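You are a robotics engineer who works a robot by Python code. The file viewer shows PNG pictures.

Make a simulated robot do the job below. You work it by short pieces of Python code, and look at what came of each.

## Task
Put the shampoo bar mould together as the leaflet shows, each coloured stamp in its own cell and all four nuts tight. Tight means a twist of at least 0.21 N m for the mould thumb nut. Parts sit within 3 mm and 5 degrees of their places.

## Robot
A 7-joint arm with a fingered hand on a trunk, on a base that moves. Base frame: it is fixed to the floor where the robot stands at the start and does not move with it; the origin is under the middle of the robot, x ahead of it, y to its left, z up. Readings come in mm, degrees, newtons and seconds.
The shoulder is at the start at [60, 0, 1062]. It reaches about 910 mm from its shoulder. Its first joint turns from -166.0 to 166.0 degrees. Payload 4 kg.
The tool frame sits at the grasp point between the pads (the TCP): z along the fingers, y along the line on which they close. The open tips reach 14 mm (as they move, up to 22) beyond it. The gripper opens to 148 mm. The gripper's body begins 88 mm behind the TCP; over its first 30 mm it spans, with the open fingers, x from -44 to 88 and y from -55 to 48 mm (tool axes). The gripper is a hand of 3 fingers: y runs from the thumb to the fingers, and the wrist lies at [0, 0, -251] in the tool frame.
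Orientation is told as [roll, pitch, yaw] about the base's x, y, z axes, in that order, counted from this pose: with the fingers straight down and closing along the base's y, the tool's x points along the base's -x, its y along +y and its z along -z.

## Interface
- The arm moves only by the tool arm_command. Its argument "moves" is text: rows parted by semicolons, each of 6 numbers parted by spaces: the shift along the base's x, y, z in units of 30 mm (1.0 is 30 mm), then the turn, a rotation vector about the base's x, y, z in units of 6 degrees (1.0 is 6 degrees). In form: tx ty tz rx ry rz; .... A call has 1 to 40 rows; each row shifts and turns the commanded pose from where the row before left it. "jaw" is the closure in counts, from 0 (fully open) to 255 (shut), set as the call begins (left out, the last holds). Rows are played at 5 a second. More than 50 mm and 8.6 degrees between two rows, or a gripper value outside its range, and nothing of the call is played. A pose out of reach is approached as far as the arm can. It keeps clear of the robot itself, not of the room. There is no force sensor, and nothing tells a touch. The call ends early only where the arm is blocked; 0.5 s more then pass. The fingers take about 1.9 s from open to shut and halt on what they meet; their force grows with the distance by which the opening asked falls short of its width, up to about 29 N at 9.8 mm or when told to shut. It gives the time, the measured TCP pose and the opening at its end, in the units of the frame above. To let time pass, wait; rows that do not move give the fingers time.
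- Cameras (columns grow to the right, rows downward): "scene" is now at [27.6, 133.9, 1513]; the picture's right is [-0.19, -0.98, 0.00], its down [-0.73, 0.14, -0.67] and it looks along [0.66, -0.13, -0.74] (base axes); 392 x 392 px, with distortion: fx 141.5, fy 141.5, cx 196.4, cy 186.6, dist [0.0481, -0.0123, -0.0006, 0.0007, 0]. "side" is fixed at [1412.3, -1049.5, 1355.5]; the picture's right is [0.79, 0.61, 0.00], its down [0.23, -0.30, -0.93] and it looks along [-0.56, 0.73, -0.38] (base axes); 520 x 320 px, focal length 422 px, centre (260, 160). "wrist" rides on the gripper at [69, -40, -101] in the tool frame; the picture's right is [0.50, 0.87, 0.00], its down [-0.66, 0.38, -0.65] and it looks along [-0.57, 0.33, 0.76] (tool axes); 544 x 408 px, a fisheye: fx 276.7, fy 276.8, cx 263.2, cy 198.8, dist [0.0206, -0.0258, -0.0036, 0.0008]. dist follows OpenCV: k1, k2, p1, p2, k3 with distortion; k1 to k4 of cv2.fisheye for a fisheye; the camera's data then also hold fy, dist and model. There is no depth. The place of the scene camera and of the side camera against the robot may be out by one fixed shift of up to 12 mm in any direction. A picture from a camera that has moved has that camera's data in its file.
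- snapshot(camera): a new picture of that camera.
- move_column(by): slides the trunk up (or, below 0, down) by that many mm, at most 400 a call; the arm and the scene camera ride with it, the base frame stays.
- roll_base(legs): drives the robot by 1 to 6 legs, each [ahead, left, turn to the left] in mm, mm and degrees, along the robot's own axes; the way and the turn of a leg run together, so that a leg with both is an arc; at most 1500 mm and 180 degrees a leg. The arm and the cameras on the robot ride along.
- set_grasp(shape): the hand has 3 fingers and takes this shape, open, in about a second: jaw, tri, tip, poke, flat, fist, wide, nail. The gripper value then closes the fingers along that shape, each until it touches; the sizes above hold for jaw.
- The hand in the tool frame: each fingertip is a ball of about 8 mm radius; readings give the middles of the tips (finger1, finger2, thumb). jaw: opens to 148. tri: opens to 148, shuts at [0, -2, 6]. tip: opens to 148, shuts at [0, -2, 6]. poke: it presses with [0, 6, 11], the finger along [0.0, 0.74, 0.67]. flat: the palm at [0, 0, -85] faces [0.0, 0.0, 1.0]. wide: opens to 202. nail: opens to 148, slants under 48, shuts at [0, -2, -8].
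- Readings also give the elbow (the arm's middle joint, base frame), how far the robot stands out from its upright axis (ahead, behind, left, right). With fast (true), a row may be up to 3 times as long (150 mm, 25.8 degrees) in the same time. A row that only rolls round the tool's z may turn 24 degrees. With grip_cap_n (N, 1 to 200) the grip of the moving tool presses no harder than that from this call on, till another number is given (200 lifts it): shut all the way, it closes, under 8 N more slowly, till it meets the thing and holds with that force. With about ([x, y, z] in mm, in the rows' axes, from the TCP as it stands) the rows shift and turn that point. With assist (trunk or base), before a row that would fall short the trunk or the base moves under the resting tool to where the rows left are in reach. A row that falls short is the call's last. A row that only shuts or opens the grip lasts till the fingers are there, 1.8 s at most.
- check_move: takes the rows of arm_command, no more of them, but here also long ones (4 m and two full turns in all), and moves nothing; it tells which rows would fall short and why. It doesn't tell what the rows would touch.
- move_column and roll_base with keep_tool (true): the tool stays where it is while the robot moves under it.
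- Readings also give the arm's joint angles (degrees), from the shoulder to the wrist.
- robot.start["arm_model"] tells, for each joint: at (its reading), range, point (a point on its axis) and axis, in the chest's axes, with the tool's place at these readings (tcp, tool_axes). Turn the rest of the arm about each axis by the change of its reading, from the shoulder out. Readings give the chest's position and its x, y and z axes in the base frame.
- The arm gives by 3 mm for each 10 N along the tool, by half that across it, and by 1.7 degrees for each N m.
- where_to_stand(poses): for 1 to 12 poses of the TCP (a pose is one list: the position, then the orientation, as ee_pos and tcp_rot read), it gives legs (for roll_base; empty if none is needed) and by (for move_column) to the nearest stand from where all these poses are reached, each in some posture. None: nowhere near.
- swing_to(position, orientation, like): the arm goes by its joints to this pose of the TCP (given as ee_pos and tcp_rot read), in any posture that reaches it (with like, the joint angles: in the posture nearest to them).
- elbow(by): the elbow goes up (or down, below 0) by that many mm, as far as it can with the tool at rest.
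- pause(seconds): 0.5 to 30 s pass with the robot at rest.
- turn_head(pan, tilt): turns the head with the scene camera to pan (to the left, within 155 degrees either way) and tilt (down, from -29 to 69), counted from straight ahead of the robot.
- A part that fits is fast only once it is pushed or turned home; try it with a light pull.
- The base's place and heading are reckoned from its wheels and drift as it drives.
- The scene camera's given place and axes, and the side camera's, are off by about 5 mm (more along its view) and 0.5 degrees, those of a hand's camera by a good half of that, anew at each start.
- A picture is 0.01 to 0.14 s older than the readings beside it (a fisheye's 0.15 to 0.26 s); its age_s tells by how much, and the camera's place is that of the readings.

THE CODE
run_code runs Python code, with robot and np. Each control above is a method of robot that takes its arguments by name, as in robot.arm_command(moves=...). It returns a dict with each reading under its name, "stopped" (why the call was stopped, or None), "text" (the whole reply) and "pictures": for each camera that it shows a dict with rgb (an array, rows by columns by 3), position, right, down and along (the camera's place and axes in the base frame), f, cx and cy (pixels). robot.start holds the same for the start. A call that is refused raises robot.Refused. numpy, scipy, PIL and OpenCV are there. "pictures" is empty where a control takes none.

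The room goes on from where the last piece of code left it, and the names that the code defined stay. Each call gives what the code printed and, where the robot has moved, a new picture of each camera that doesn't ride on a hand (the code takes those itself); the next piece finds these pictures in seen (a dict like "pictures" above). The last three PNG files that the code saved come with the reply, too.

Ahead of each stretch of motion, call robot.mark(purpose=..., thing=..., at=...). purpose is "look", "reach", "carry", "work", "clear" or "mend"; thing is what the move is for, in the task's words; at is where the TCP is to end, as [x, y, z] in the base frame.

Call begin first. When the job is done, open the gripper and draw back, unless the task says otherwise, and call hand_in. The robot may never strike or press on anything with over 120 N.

Request:
begin()

```text
The code runs in /workdir/runs/start0.
t: 0.0
ee_pos: [211.2, -255.1, 1181.1]
tcp_rot: [0.0, 0.0, 0.0]
finger_gap: 148.1
shape: jaw
fingertips: [[71.8, 40.6, 6.2], [-71.5, 40.9, 5.7], [-0.1, -82.0, 5.9]]
joint angles: [24.6, -12.6, -28.0, 101.5, -5.9, 89.6, -142.0]
elbow: [11.3, 0.3, 1399.4]
trunk travel left (down, up): [-497.0, 93.0]
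robot x, y, heading: [2.9, 4.4, 0.1]
stands out: [294.0, 285.0, 324.0, 346.0]
chest position: [-0.9, 0.8, 1060.6]
chest axes: [[1.0, 0.0, 0.0], [0.0, 1.0, 0.0], [0.0, 0.0, 1.0]]
head pan, tilt: [-11.0, 47.9]
at 0 s; pictures: scene, side
```

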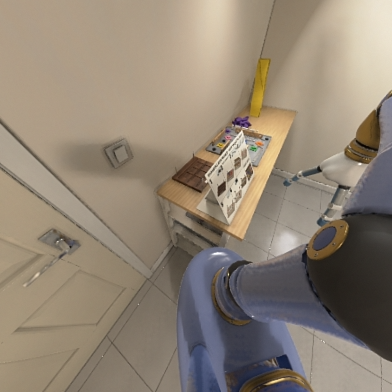

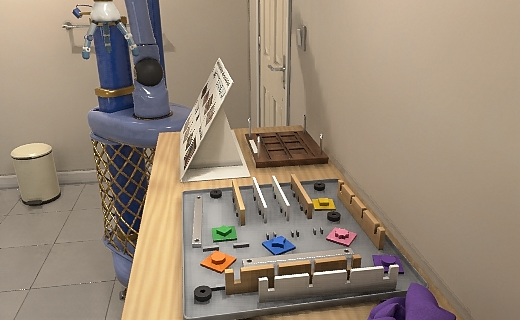

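```python
import json, os
from PIL import Image
s=robot.start
for k,v in s.items():
    if k!='pictures': print(k, v)
for c,p in s['pictures'].items():
    print(c,{k:(v if k!='rgb' else v.shape) for k,v in p.items()})
print(os.getcwd(), os.listdir('.'))
print([m for m in dir(robot) if not m.startswith('_')])
def save(p,name,scale=3,crop=None):
    im=Image.fromarray(p['rgb'] if isinstance(p,dict) else p)
    if crop: im=im.crop(crop)
    im=im.resize((int(im.width*scale),int(im.height*scale)),Image.LANCZOS)
    im.save(name)
save(s['pictures']['side'],'a.png',4,(160,40,460,320))
save(s['pictures']['scene'],'b.png',7,(150,90,310,250))
```

```text
stopped None
text t: 0.0
ee_pos: [211.2, -255.1, 1181.1]
tcp_rot: [0.0, 0.0, 0.0]
finger_gap: 148.1
shape: jaw
fingertips: [[71.8, 40.6, 6.2], [-71.5, 40.9, 5.7], [-0.1, -82.0, 5.9]]
joint angles: [24.6, -12.6, -28.0, 101.5, -5.9, 89.6, -142.0]
elbow: [11.3, 0.3, 1399.4]
trunk travel left (down, up): [-497.0, 93.0]
robot x, y, heading: [2.9, 4.4, 0.1]
stands out: [294.0, 285.0, 324.0, 346.0]
chest position: [-0.9, 0.8, 1060.6]
chest axes: [[1.0, 0.0, 0.0], [0.0, 1.0, 0.0], [0.0, 0.0, 1.0]]
head pan, tilt: [-11.0, 47.9]
t 0.0
ee_pos [211.2, -255.1, 1181.1]
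tcp_rot [0.0, 0.0, 0.0]
finger_gap 148.1
shape jaw
fingertips [[71.8, 40.6, 6.2], [-71.5, 40.9, 5.7], [-0.1, -82.0, 5.9]]
joint angles [24.6, -12.6, -28.0, 101.5, -5.9, 89.6, -142.0]
elbow [11.3, 0.3, 1399.4]
trunk travel left (down, up) [-497.0, 93.0]
robot x, y, heading [2.9, 4.4, 0.1]
stands out [294.0, 285.0, 324.0, 346.0]
chest position [-0.9, 0.8, 1060.6]
chest axes [[1.0, 0.0, 0.0], [0.0, 1.0, 0.0], [0.0, 0.0, 1.0]]
head pan, tilt [-11.0, 47.9]
arm_model {'at': [24.59, -12.56, -28.04, 101.48, -5.87, 89.65, -142.02], 'range': [[-164.0, 164.0], [-84.0, 118.0], [-147.0, 147.0], [2.0, 147.0], [-164.0, 164.0], [-115.0, 115.0], [-172.0, 172.0]], 'point': [[60.0, 0.0, -161.7], [60.0, 0.0, 0.2], [40.1, 9.1, 98.8], [14.9, 1.7, 335.7], [75.8, -82.3, 371.4], [211.1, -255.6, 370.1], [211.1, -255.6, 300.1]], 'axis': [[0.0, 0.0, -1.0], [0.4161, 0.9093, 0.0], [-0.1978, 0.0905, 0.9761], [0.7845, 0.6117, 0.1022], [0.6154, -0.7882, -0.0061], [0.7882, 0.6154, 0.0], [0.0, 0.0, -1.0]], 'slides': [False, False, False, False, False, False, False], 'tcp': [211.1, -255.6, 119.4], 'tool_axes': [[-1.0, 0.0, 0.0], [0.0, 1.0, 0.0], [0.0, 0.0, -1.0]]}
scene {'position': array([  27.6,  133.9, 1513. ]), 'right': array([-0.1912, -0.9816,  0.    ]), 'down': array([-0.7287,  0.1419, -0.6699]), 'along': array([ 0.6576, -0.1281, -0.7424]), 'f': 141.5, 'cx': 196.4, 'cy': 186.6, 'fy': 141.5, 'dist': array([ 0.0481, -0.0123, -0.0006,  0.0007,  0.    ]), 'model': 'radial', 'age_s': 0.105, 'rgb': (392, 392, 3)}
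wrist {'position': array([ 142.5, -296.5, 1281.4]), 'right': array([-0.499 ,  0.8666, -0.002 ]), 'down': array([0.6547, 0.3785, 0.6544]), 'along': array([ 0.5678,  0.3253, -0.7562]), 'f': 276.7, 'cx': 263.2, 'cy': 198.8, 'fy': 276.8, 'dist': array([ 0.0206, -0.0258, -0.0036,  0.0008]), 'model': 'fisheye', 'age_s': 0.201, 'rgb': (408, 544, 3)}
side {'position': array([ 1412.3, -1049.5,  1355.5]), 'right': array([0.793 , 0.6092, 0.    ]), 'down': array([ 0.23  , -0.2994, -0.926 ]), 'along': array([-0.5641,  0.7343, -0.3776]), 'f': 421.5, 'cx': 260.0, 'cy': 160.0, 'age_s': 0.113, 'rgb': (320, 520, 3)}
/workdir/runs/start0 ['now.json', '.link', '.new', '.mark', '.shown', 'printed.txt', 'pics']
['Refused', 'start']
at 0 s; pictures: a.png, b.png
```

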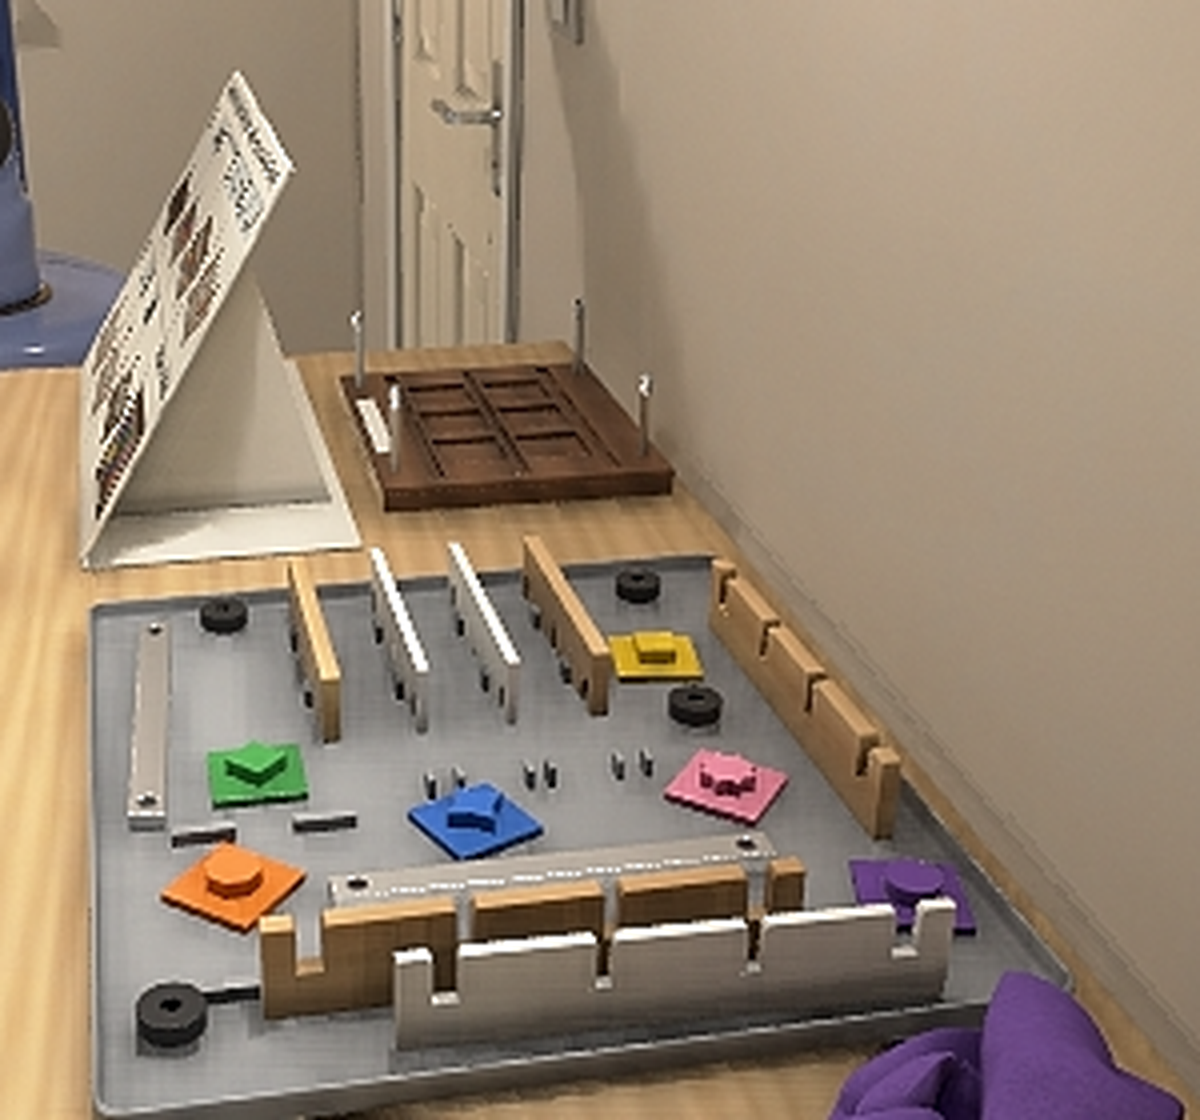

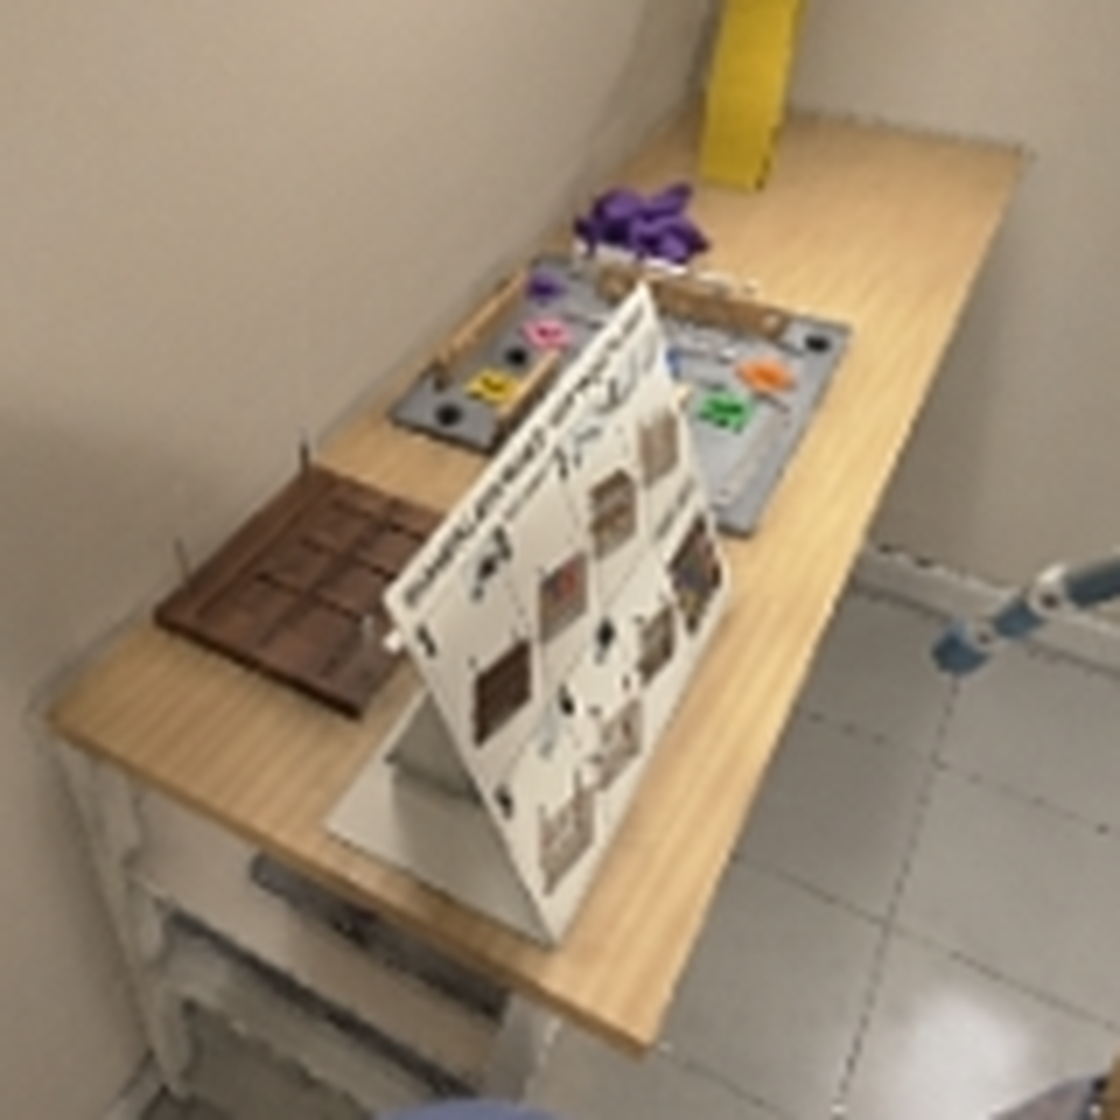

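```python
save(s['pictures']['wrist'],'a.png',2.5)
save(s['pictures']['scene'],'b.png',3)
save(s['pictures']['side'],'c.png',2.5)
```

```text
at 0 s; pictures: a.png, b.png, c.png
```

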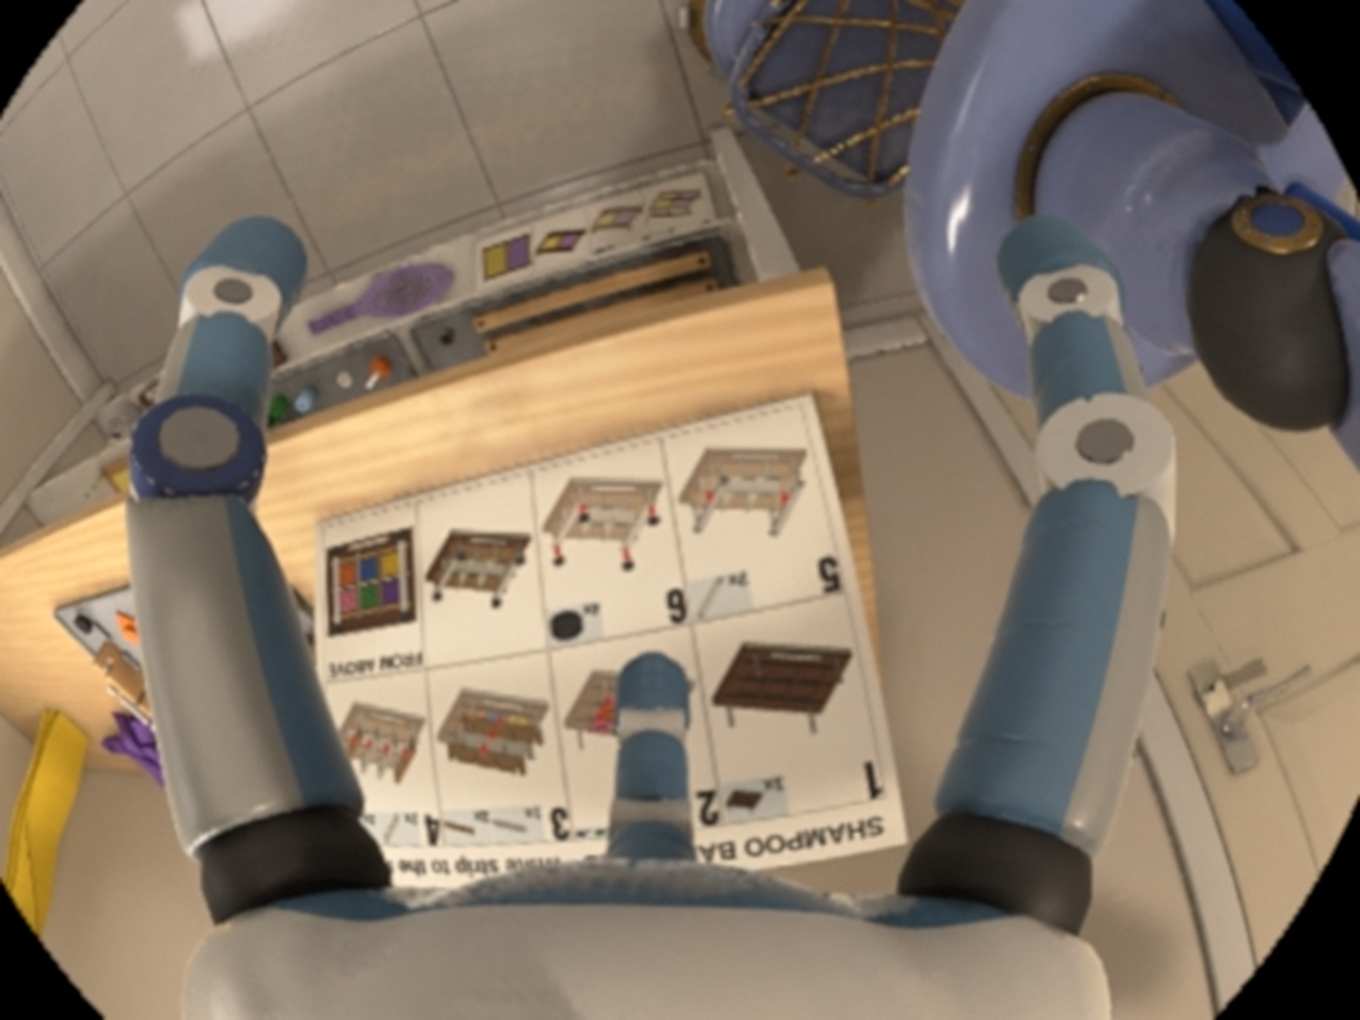

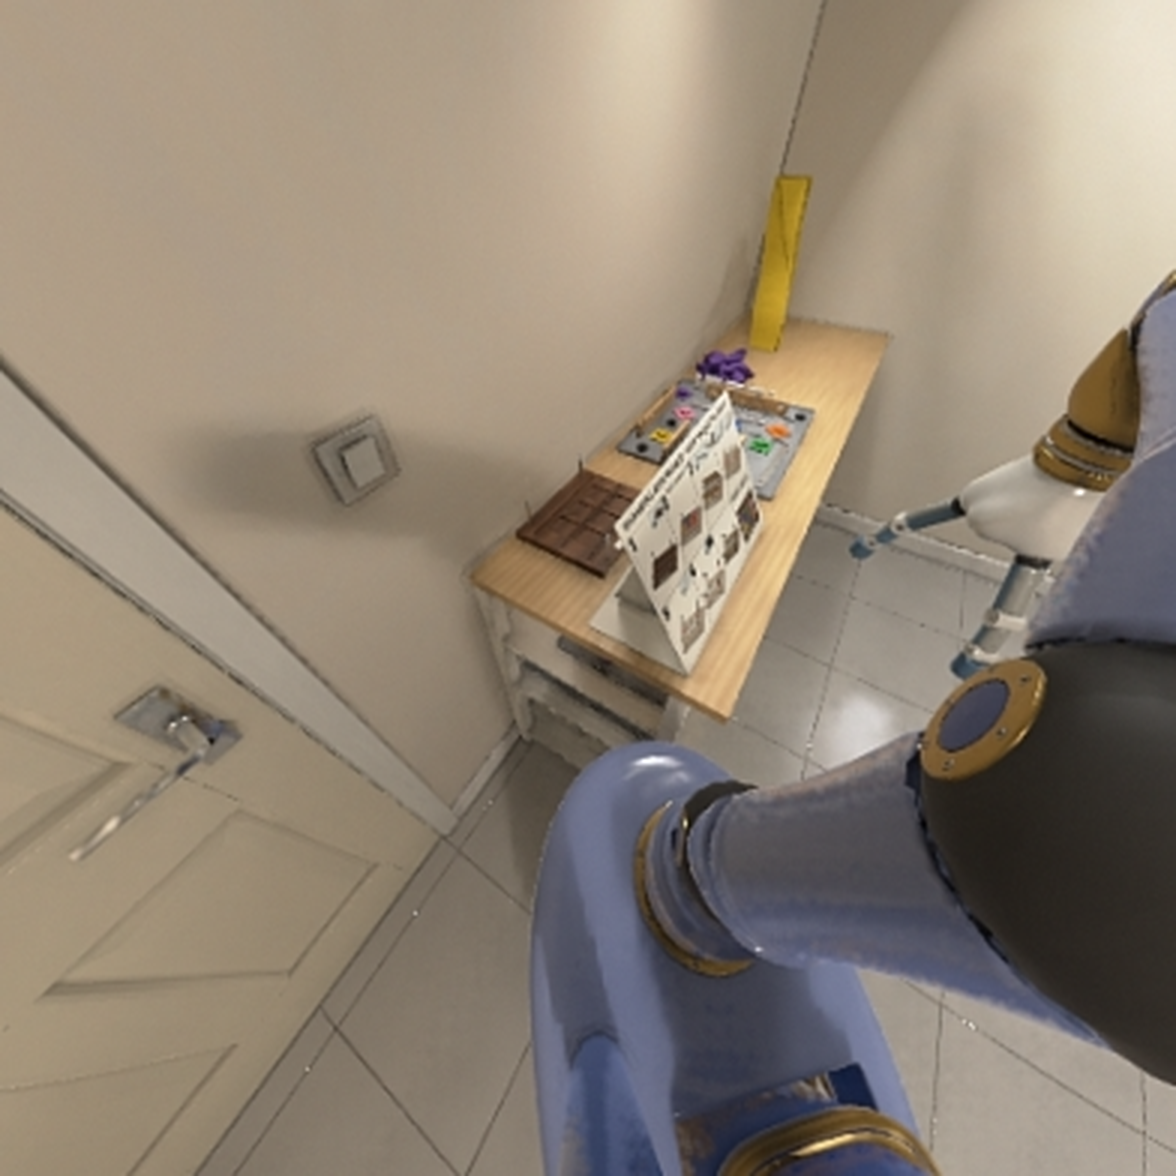

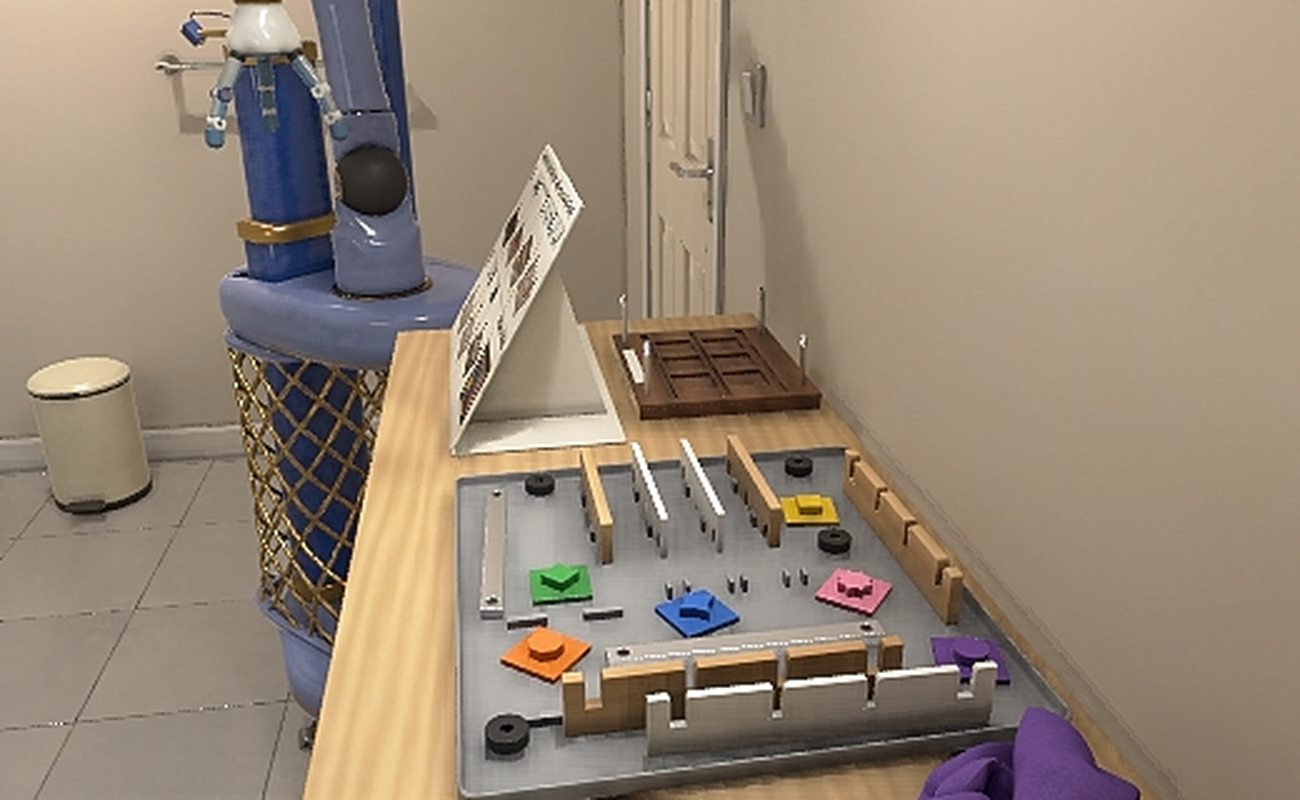

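```python
import cv2
from scipy.spatial.transform import Rotation as Rot
from scipy.optimize import least_squares
np.set_printoptions(precision=2,suppress=True,linewidth=150)
def camR(p): return np.array([p['right'],p['down'],p['along']],float).T
def Kmat(p): return np.array([[p['f'],0,p['cx']],[0,p.get('fy',p['f']),p['cy']],[0,0,1.]])
def proj(p,X):
    X=np.atleast_2d(np.array(X,float)); Y=(X-p['position'])@camR(p)
    m=p.get('model')
    if m=='fisheye':
        r=np.hypot(Y[:,0],Y[:,1])+1e-12; th=np.arctan2(r,Y[:,2]); k=p['dist']
        td=th*(1+k[0]*th**2+k[1]*th**4+k[2]*th**6+k[3]*th**8)
        x=Y[:,0]/r*td; y=Y[:,1]/r*td
    else:
        x=Y[:,0]/Y[:,2]; y=Y[:,1]/Y[:,2]
        if m=='radial':
            k1,k2,p1,p2,k3=p['dist']; r2=x*x+y*y; g=1+k1*r2+k2*r2**2+k3*r2**3
            x,y=x*g+2*p1*x*y+p2*(r2+2*x*x), y*g+p1*(r2+2*y*y)+2*p2*x*y
    return np.stack([p['f']*x+p['cx'],p.get('fy',p['f'])*y+p['cy']],1)
def ray(p,uv):
    uv=np.atleast_2d(np.array(uv,float)); m=p.get('model')
    x=(uv[:,0]-p['cx'])/p['f']; y=(uv[:,1]-p['cy'])/p.get('fy',p['f'])
    if m=='fisheye':
        td=np.hypot(x,y)+1e-12; th=td.copy(); k=p['dist']
        for _ in range(20):
            f=th*(1+k[0]*th**2+k[1]*th**4+k[2]*th**6+k[3]*th**8)-td
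            df=1+3*k[0]*th**2+5*k[1]*th**4+7*k[2]*th**6+9*k[3]*th**8
            th-=f/df
        d=np.stack([np.sin(th)*x/td,np.sin(th)*y/td,np.cos(th)],1)
    else:
        if m=='radial':
            k1,k2,p1,p2,k3=p['dist']; x0,y0=x.copy(),y.copy()
            for _ in range(40):
                r2=x*x+y*y; g=1+k1*r2+k2*r2**2+k3*r2**3
                x,y=(x0-2*p1*x*y-p2*(r2+2*x*x))/g,(y0-p1*(r2+2*y*y)-2*p2*x*y)/g
        d=np.stack([x,y,np.ones_like(x)],1)
    d=d@camR(p).T
    return d/np.linalg.norm(d,axis=1,keepdims=True)
def onz(p,uv,z):
    d=ray(p,uv); t=(z-p['position'][2])/d[:,2]
    return p['position']+d*t[:,None]
def tri(obs):
    A=np.zeros((3,3)); b=np.zeros(3)
    for p,uv in obs:
        d=ray(p,uv)[0]; M=np.eye(3)-np.outer(d,d); A+=M; b+=M@p['position']
    X=np.linalg.solve(A,b)
    return X,[float(np.linalg.norm(proj(p,X)[0]-uv)) for p,uv in obs]
def warp(p,O,ex,ey,w,h,res):
    # O = top-left; ex right; ey down
    u,v=np.meshgrid((np.arange(int(w/res))+.5)*res,(np.arange(int(h/res))+.5)*res)
    X=np.array(O)+u[...,None]*np.array(ex)+v[...,None]*np.array(ey)
    uv=proj(p,X.reshape(-1,3)).reshape(u.shape+(2,)).astype(np.float32)
    return cv2.remap(p['rgb'],uv[...,0],uv[...,1],cv2.INTER_CUBIC)
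P0=s['pictures']; sc,sd,wr=P0['scene'],P0['side'],P0['wrist']
def a4(x,y): return (160+x/4-.5,40+y/4-.5)
def b7(x,y): return (150+x/7-.5,90+y/7-.5)
def w25(x,y): return (x/2.5-.5,y/2.5-.5)
for n,o in dict(tablecornerFL=[(sc,b7(645,1045)),(sd,w25(397,332)),(wr,w25(832,280))],
  leafBL=[(sc,b7(555,940)),(wr,w25(813,395))],
  leafTL=[(sc,b7(385,595)),(wr,w25(905,843)),(sd,a4(237,72))],
  leafTR=[(sc,b7(645,285)),(sd,a4(294,165))],
  leafBR=[(wr,w25(320,520)),(sd,a4(85,560))],
  nutFR=[(sc,b7(818,343)),(sd,a4(172,1003)),(wr,w25(85,624))],
  nutBL=[(sc,b7(449,413)),(sd,a4(638,580))],
  orange=[(sc,b7(766,376)),(sd,a4(235,872))],
  yellow=[(sc,b7(492,385)),(sd,a4(655,645))],
  backcorner=[(sc,b7(48,712)),(sd,a4(563,341))],
  basecorner=[(sc,b7(157,612)),(sd,a4(585,362))],
  ).items(): print(n,tri(o))
```

```text
tablecornerFL (array([ 237.07, -118.56,  872.48]), [1.376876830542665, 1.1750942462433906, 1.9497670717005102])
leafBL (array([311.65, -80.54, 885.75]), [1.110812531403585, 2.913063700086749])
leafTL (array([ 410.92,   26.54, 1139.65]), [0.5733971651987371, 1.3179595723776003, 1.1298707839374498])
leafTR (array([ 714.44, -250.96, 1140.03]), [0.22423260264928888, 0.4659980159774012])
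leafBR (array([ 614.67, -363.15,  878.  ]), [0.611997446410725, 0.5055659671447036])
nutFR (array([ 993.33, -655.12,  889.16]), [0.8976565735479216, 2.2870212626847413, 1.1893199710243747])
nutBL (array([ 939.48, -181.93,  891.54]), [0.39394754455887115, 1.1725472191519994])
orange (array([ 946.91, -565.03,  885.62]), [0.6464566828974342, 2.654509966239733])
yellow (array([ 989.5 , -247.37,  888.07]), [0.39964325625830843, 1.3280628107725179])
backcorner (array([599.87, 260.94, 875.49]), [0.23217370886662764, 0.3515560733545417])
basecorner (array([683.36, 162.04, 895.93]), [0.008903156934640107, 0.030751783958680945])
at 0 s; pictures: none, as the robot has not moved
```

```python
ang=np.radians(-43)
U=np.array([np.cos(ang),np.sin(ang),0]); V=np.array([-np.sin(ang),np.cos(ang),0]); Z=np.array([0,0,1.])
O=np.array([237.,-118.5,0])
def T2B(u,v,z): return O+u*U+v*V+z*Z
def B2T(X):
    X=np.array(X,float)-O; return np.stack([X@U,X@V,X@Z],-1)
TL=np.array([410.92,26.54,1139.65]);TR=np.array([714.44,-250.96,1140.03]);BL=np.array([311.65,-80.54,880])
ex=(TR-TL)/np.linalg.norm(TR-TL); ey=BL-TL; ey-=ex*(ey@ex); print(np.linalg.norm(ey)); ey/=np.linalg.norm(ey)
LEAF=(TL,ex,ey)
Image.fromarray(warp(wr,TL-10*ex-10*ey,ex,ey,440,320,0.3)).save('a.png')
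Image.fromarray(warp(sd,T2B(-20,600,880),U,-V,1300,650,0.8)).save('b.png')
Image.fromarray(warp(sc,T2B(-50,650,877),U,-V,1900,750,1.2)).save('c.png')
print(B2T([0,0,0]),B2T(TL),B2T(TR),B2T(BL),B2T(sd['position']))
```

```text
297.88792741990875
[-254.15  -74.97    0.  ] [  28.28  224.69 1139.65] [ 439.52  228.74 1140.03] [ 28.71  78.67 880.  ] [1494.5   120.66 1355.5 ]
at 0 s; pictures: a.png, b.png, c.png
```

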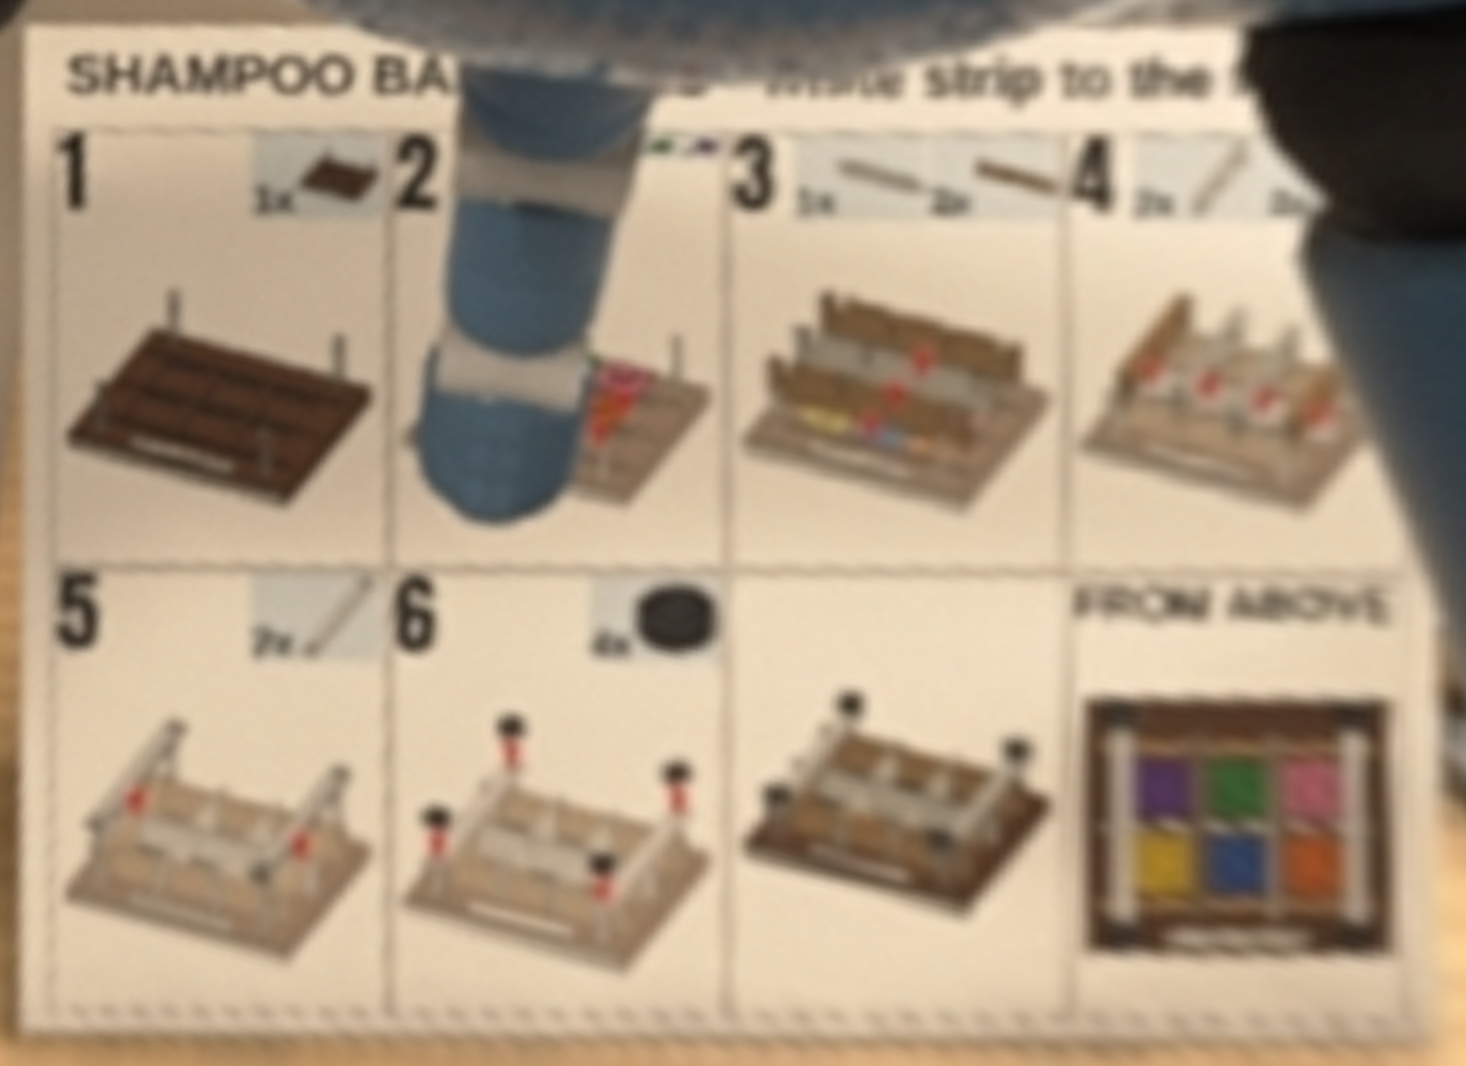

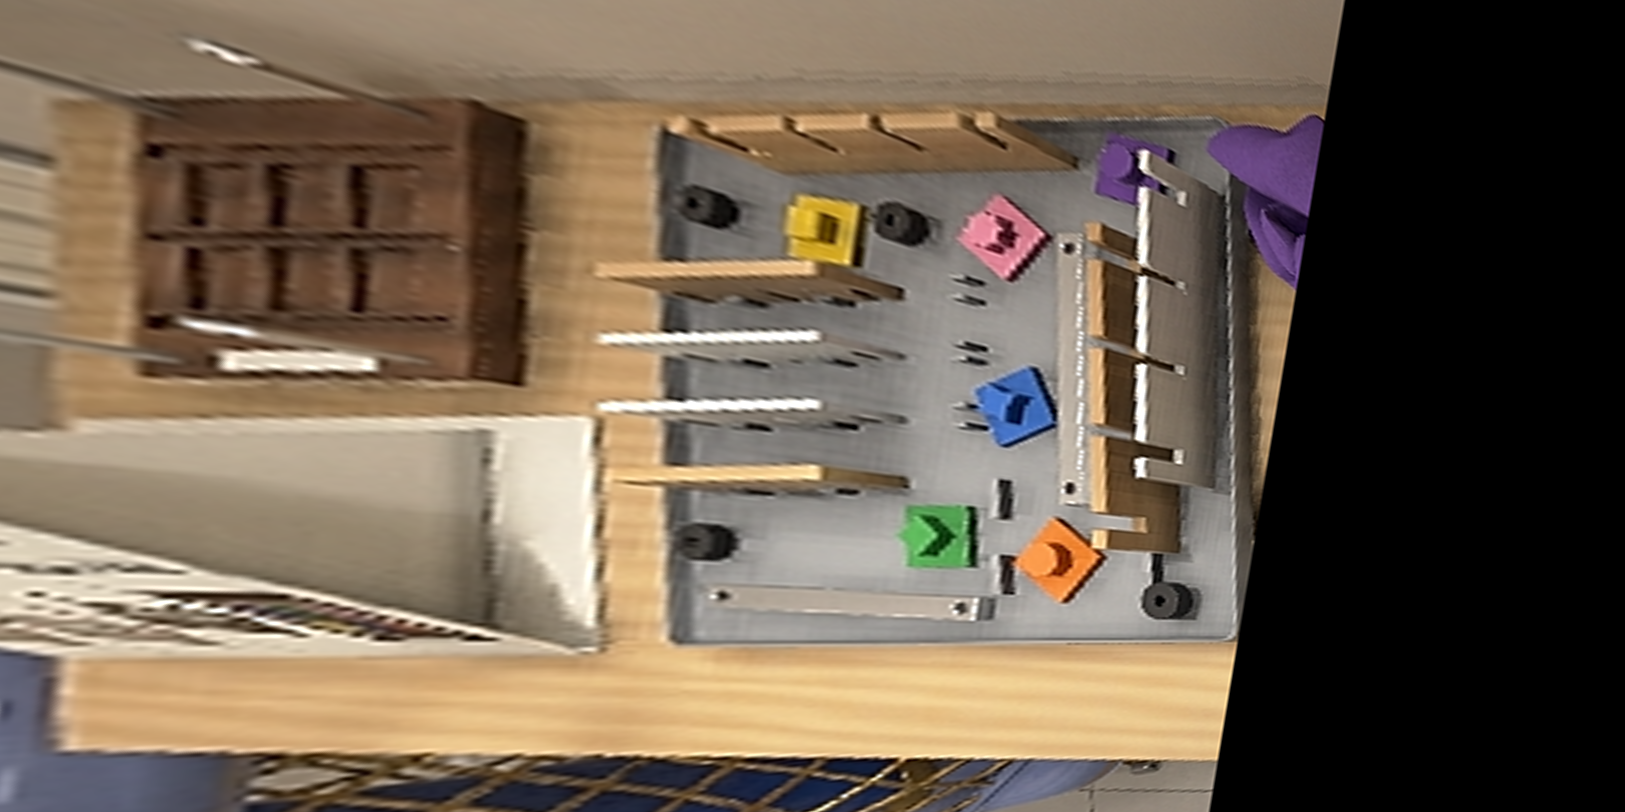

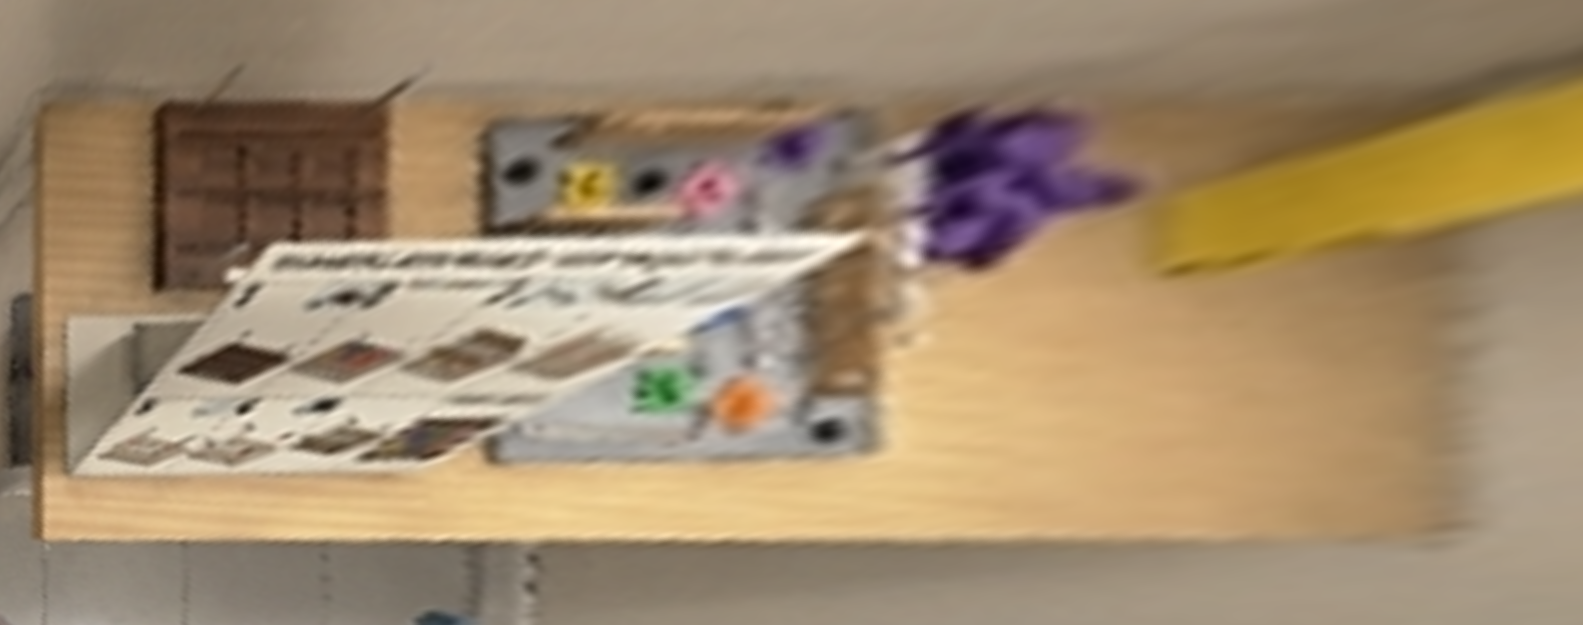

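```python
for n,uv in dict(studFL=a4(358,387),studFR=a4(395,472),studBL=a4(578,372),studBR=a4(643,455),cFR=a4(385,485),cBR=a4(672,470),cFL=a4(340,377),cBL=a4(585,362)).items():
    print(n,B2T(onz(sd,uv,893)))
def pose(u,v,z,yaw=0): return [*map(float,T2B(u,v,z)),0,0,yaw]
tests={'mouldall':[pose(160,320,960),pose(380,320,960),pose(160,490,960),pose(380,490,960)],
'BR':[pose(380,490,960)],
'BL':[pose(160,490,960)],
'trayall':[pose(560,120,890),pose(930,120,890),pose(560,450,890),pose(880,470,890)],
'purple':[pose(880,470,890)],
'wallback':[pose(720,470,920)],
'both':[pose(270,400,900),pose(720,300,900)],
}
for k,v in tests.items():
    try:
        r=robot.where_to_stand(poses=v); print(k,r['text'])
    except Exception as e: print(k,e)
```

```text
studFL [[160.5  305.53 893.  ]]
studFR [[355.69 305.35 893.  ]]
studBL [[152.32 498.81 893.  ]]
studBR [[352.44 495.87 893.  ]]
cFR [[379.44 294.15 893.  ]]
cBR [[385.45 508.   893.  ]]
cFL [[131.87 294.01 893.  ]]
cBL [[126.41 512.1  893.  ]]
mouldall legs: None
by: None
BR legs: None
by: None
BL legs: [[150.0, 225.0, 0.0]]
by: 0.0
trayall legs: None
by: None
purple legs: None
by: None
wallback legs: None
by: None
both legs: [[375.0, -525.0, 0.0]]
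by: -100.0
at 0 s; pictures: scene, side
```

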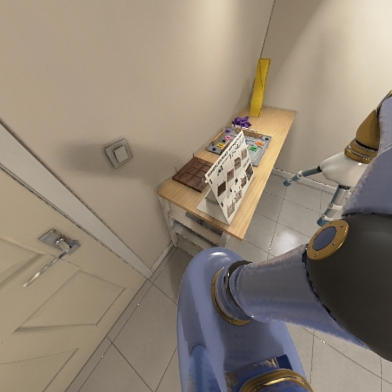

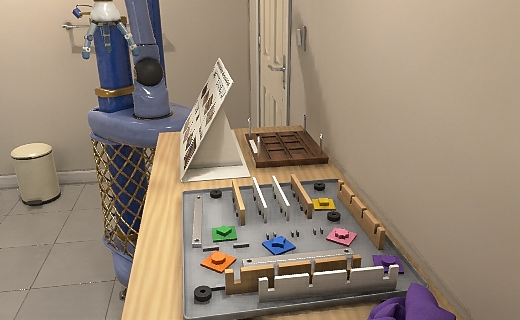

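```python
def wts(ps):
    r=robot.where_to_stand(poses=ps)
    if r['legs'] is None: return None
    x,y,h=r_state['x'],r_state['y'],r_state['h']
    for a,l,t in r['legs']:
        hh=np.radians(h); 
        x+=a*np.cos(hh)-l*np.sin(hh); y+=a*np.sin(hh)+l*np.cos(hh); h+=t
    return r['legs'],r['by'],B2T([x,y,0])[:2].round(),h
r_state=dict(x=2.9,y=4.4,h=0.1)
for u in (356,720):
  for v in (380,420,440,460,480,500):
    print(u,v,wts([pose(u,v,920,47)]))
```

```text
356 380 ([[300.0, -450.0, 0.0]], -100.0, array([ 271., -193.]), 0.1)
356 420 ([[300.0, -450.0, 0.0]], -100.0, array([ 271., -193.]), 0.1)
356 440 ([[300.0, -450.0, 0.0], [0.0, 0.0, 15.0]], -100.0, array([ 271., -193.]), 15.1)
356 460 None
356 480 None
356 500 None
720 380 ([[525.0, -675.0, 0.0]], -100.0, array([ 590., -204.]), 0.1)
720 420 ([[525.0, -675.0, 0.0], [0.0, 0.0, 15.0]], -100.0, array([ 590., -204.]), 15.1)
720 440 None
720 460 None
720 480 None
720 500 None
at 0 s; pictures: scene, side
```

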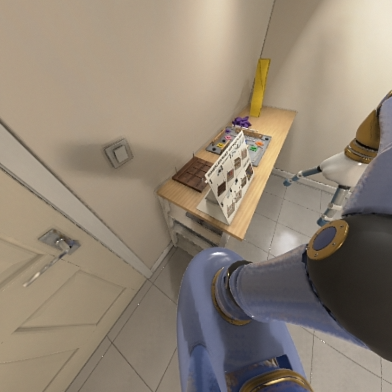

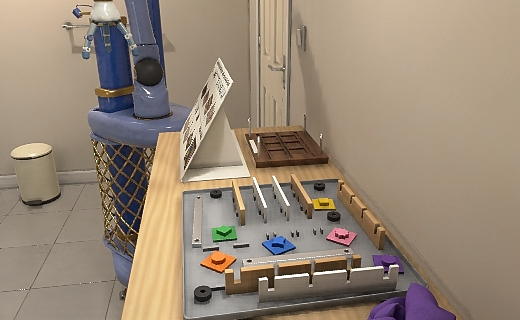

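```python
from PIL import ImageDraw
def overlay(p,polys,name,scale=3,crop=None,pts=()):
    im=Image.fromarray(p['rgb']); 
    if crop is None: crop=(0,0,im.width,im.height)
    im=im.crop(crop); im=im.resize((int(im.width*scale),int(im.height*scale)),Image.BICUBIC); d=ImageDraw.Draw(im)
    f=lambda X:[((a+.5-crop[0])*scale,(b+.5-crop[1])*scale) for a,b in proj(p,X)]
    for X,c in polys: d.line(f(X),fill=c,width=1)
    for X,c in pts:
        for a,b in f(X): d.ellipse([a-2,b-2,a+2,b+2],outline=c)
    if name: im.save(name)
    return im
def circ(c,r,n=60):
    t=np.linspace(0,2*np.pi,n); return np.array(c)+np.stack([r*np.cos(t),r*np.sin(t),0*t],1)
polys=[(circ([0,0,z],r),c) for z in (0,850) for r,c in ((150,'red'),(200,'lime'),(250,'cyan'),(300,'yellow'))]
polys+=[([[0,0,0],[0,0,1500]],'white'),([[0,0,850],[300,0,850]],'red'),([[0,0,0],[300,0,0]],'red')]
overlay(sd,polys,'a.png',4,(40,0,260,320))
polys=[(circ([0,0,z],r),c) for z in (880,) for r,c in ((150,'red'),(200,'lime'),(250,'cyan'),(300,'yellow'))]
overlay(sc,polys,'b.png',4,(120,180,392,392))
overlay(wr,polys+[(circ([0,0,100],r),c) for r,c in ((200,'lime'),(250,'cyan'),(300,'yellow'))],'c.png',4,(200,0,544,220))
```

```text
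at 0 s; pictures: a.png, b.png, c.png
```

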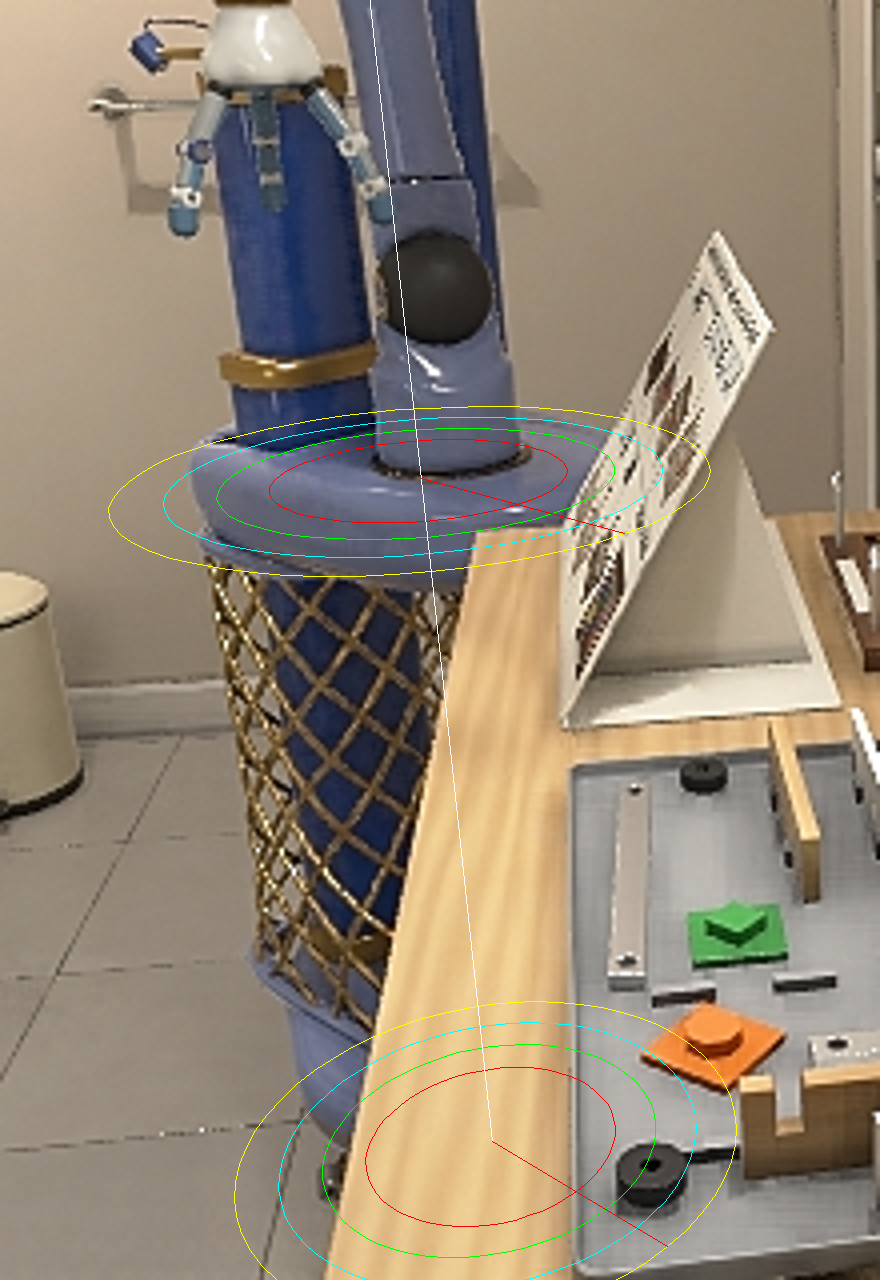

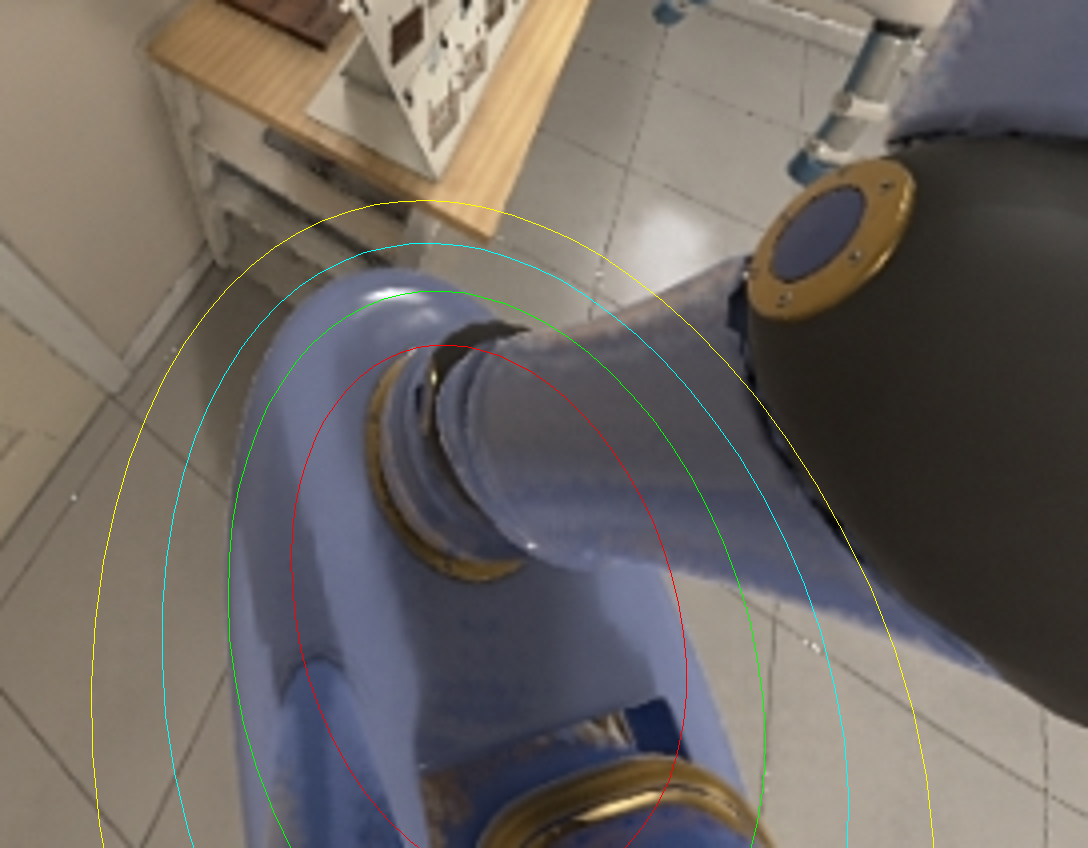

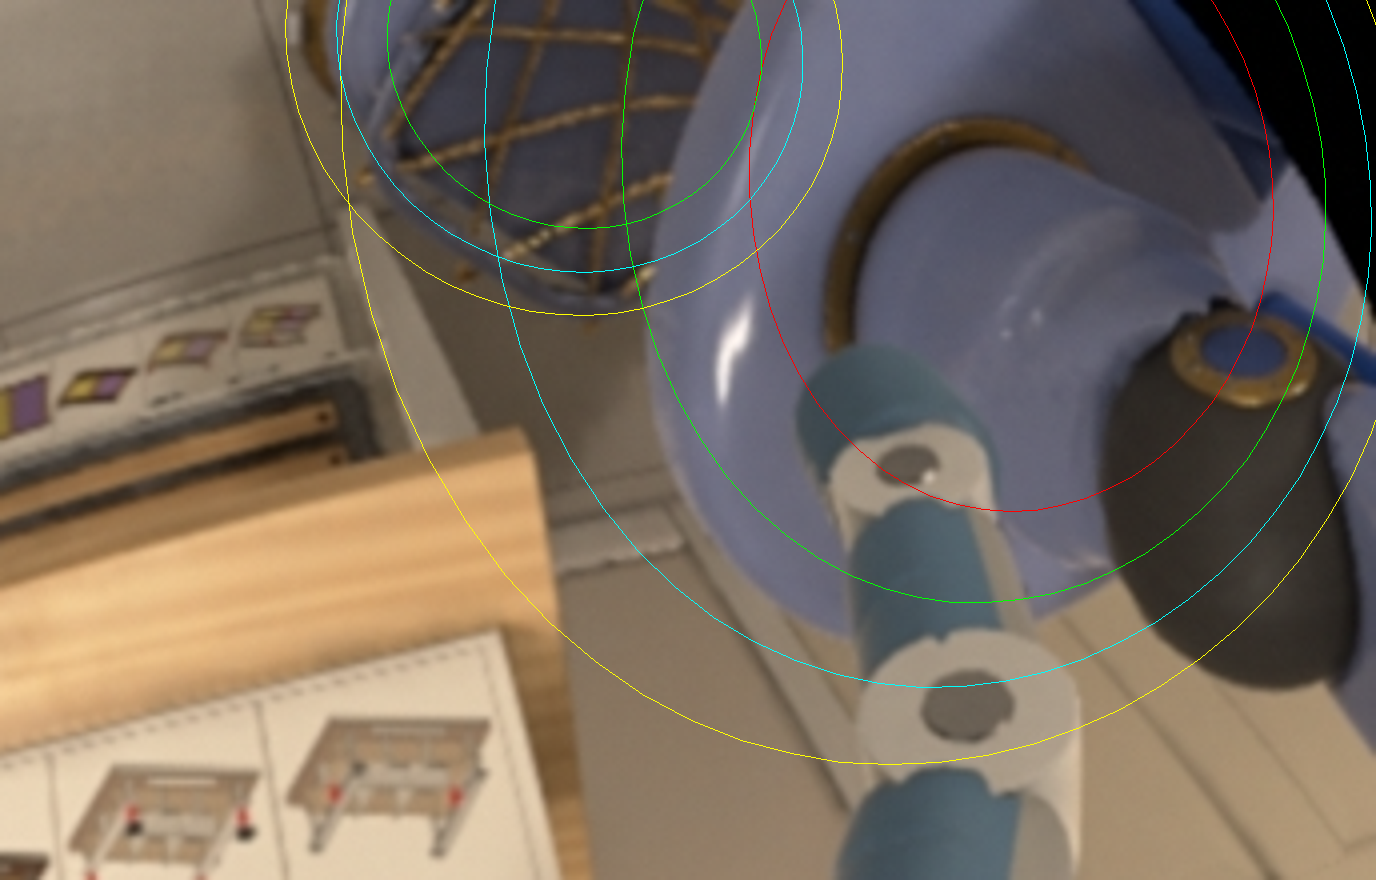

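```python
save(sc,'a.png',10,(95,125,145,180)); 
save(sc,'b.png',10,(130,180,250,290))
save(sd,'c.png',10,(235,0,335,140))
```

```text
at 0 s; pictures: a.png, b.png, c.png
```

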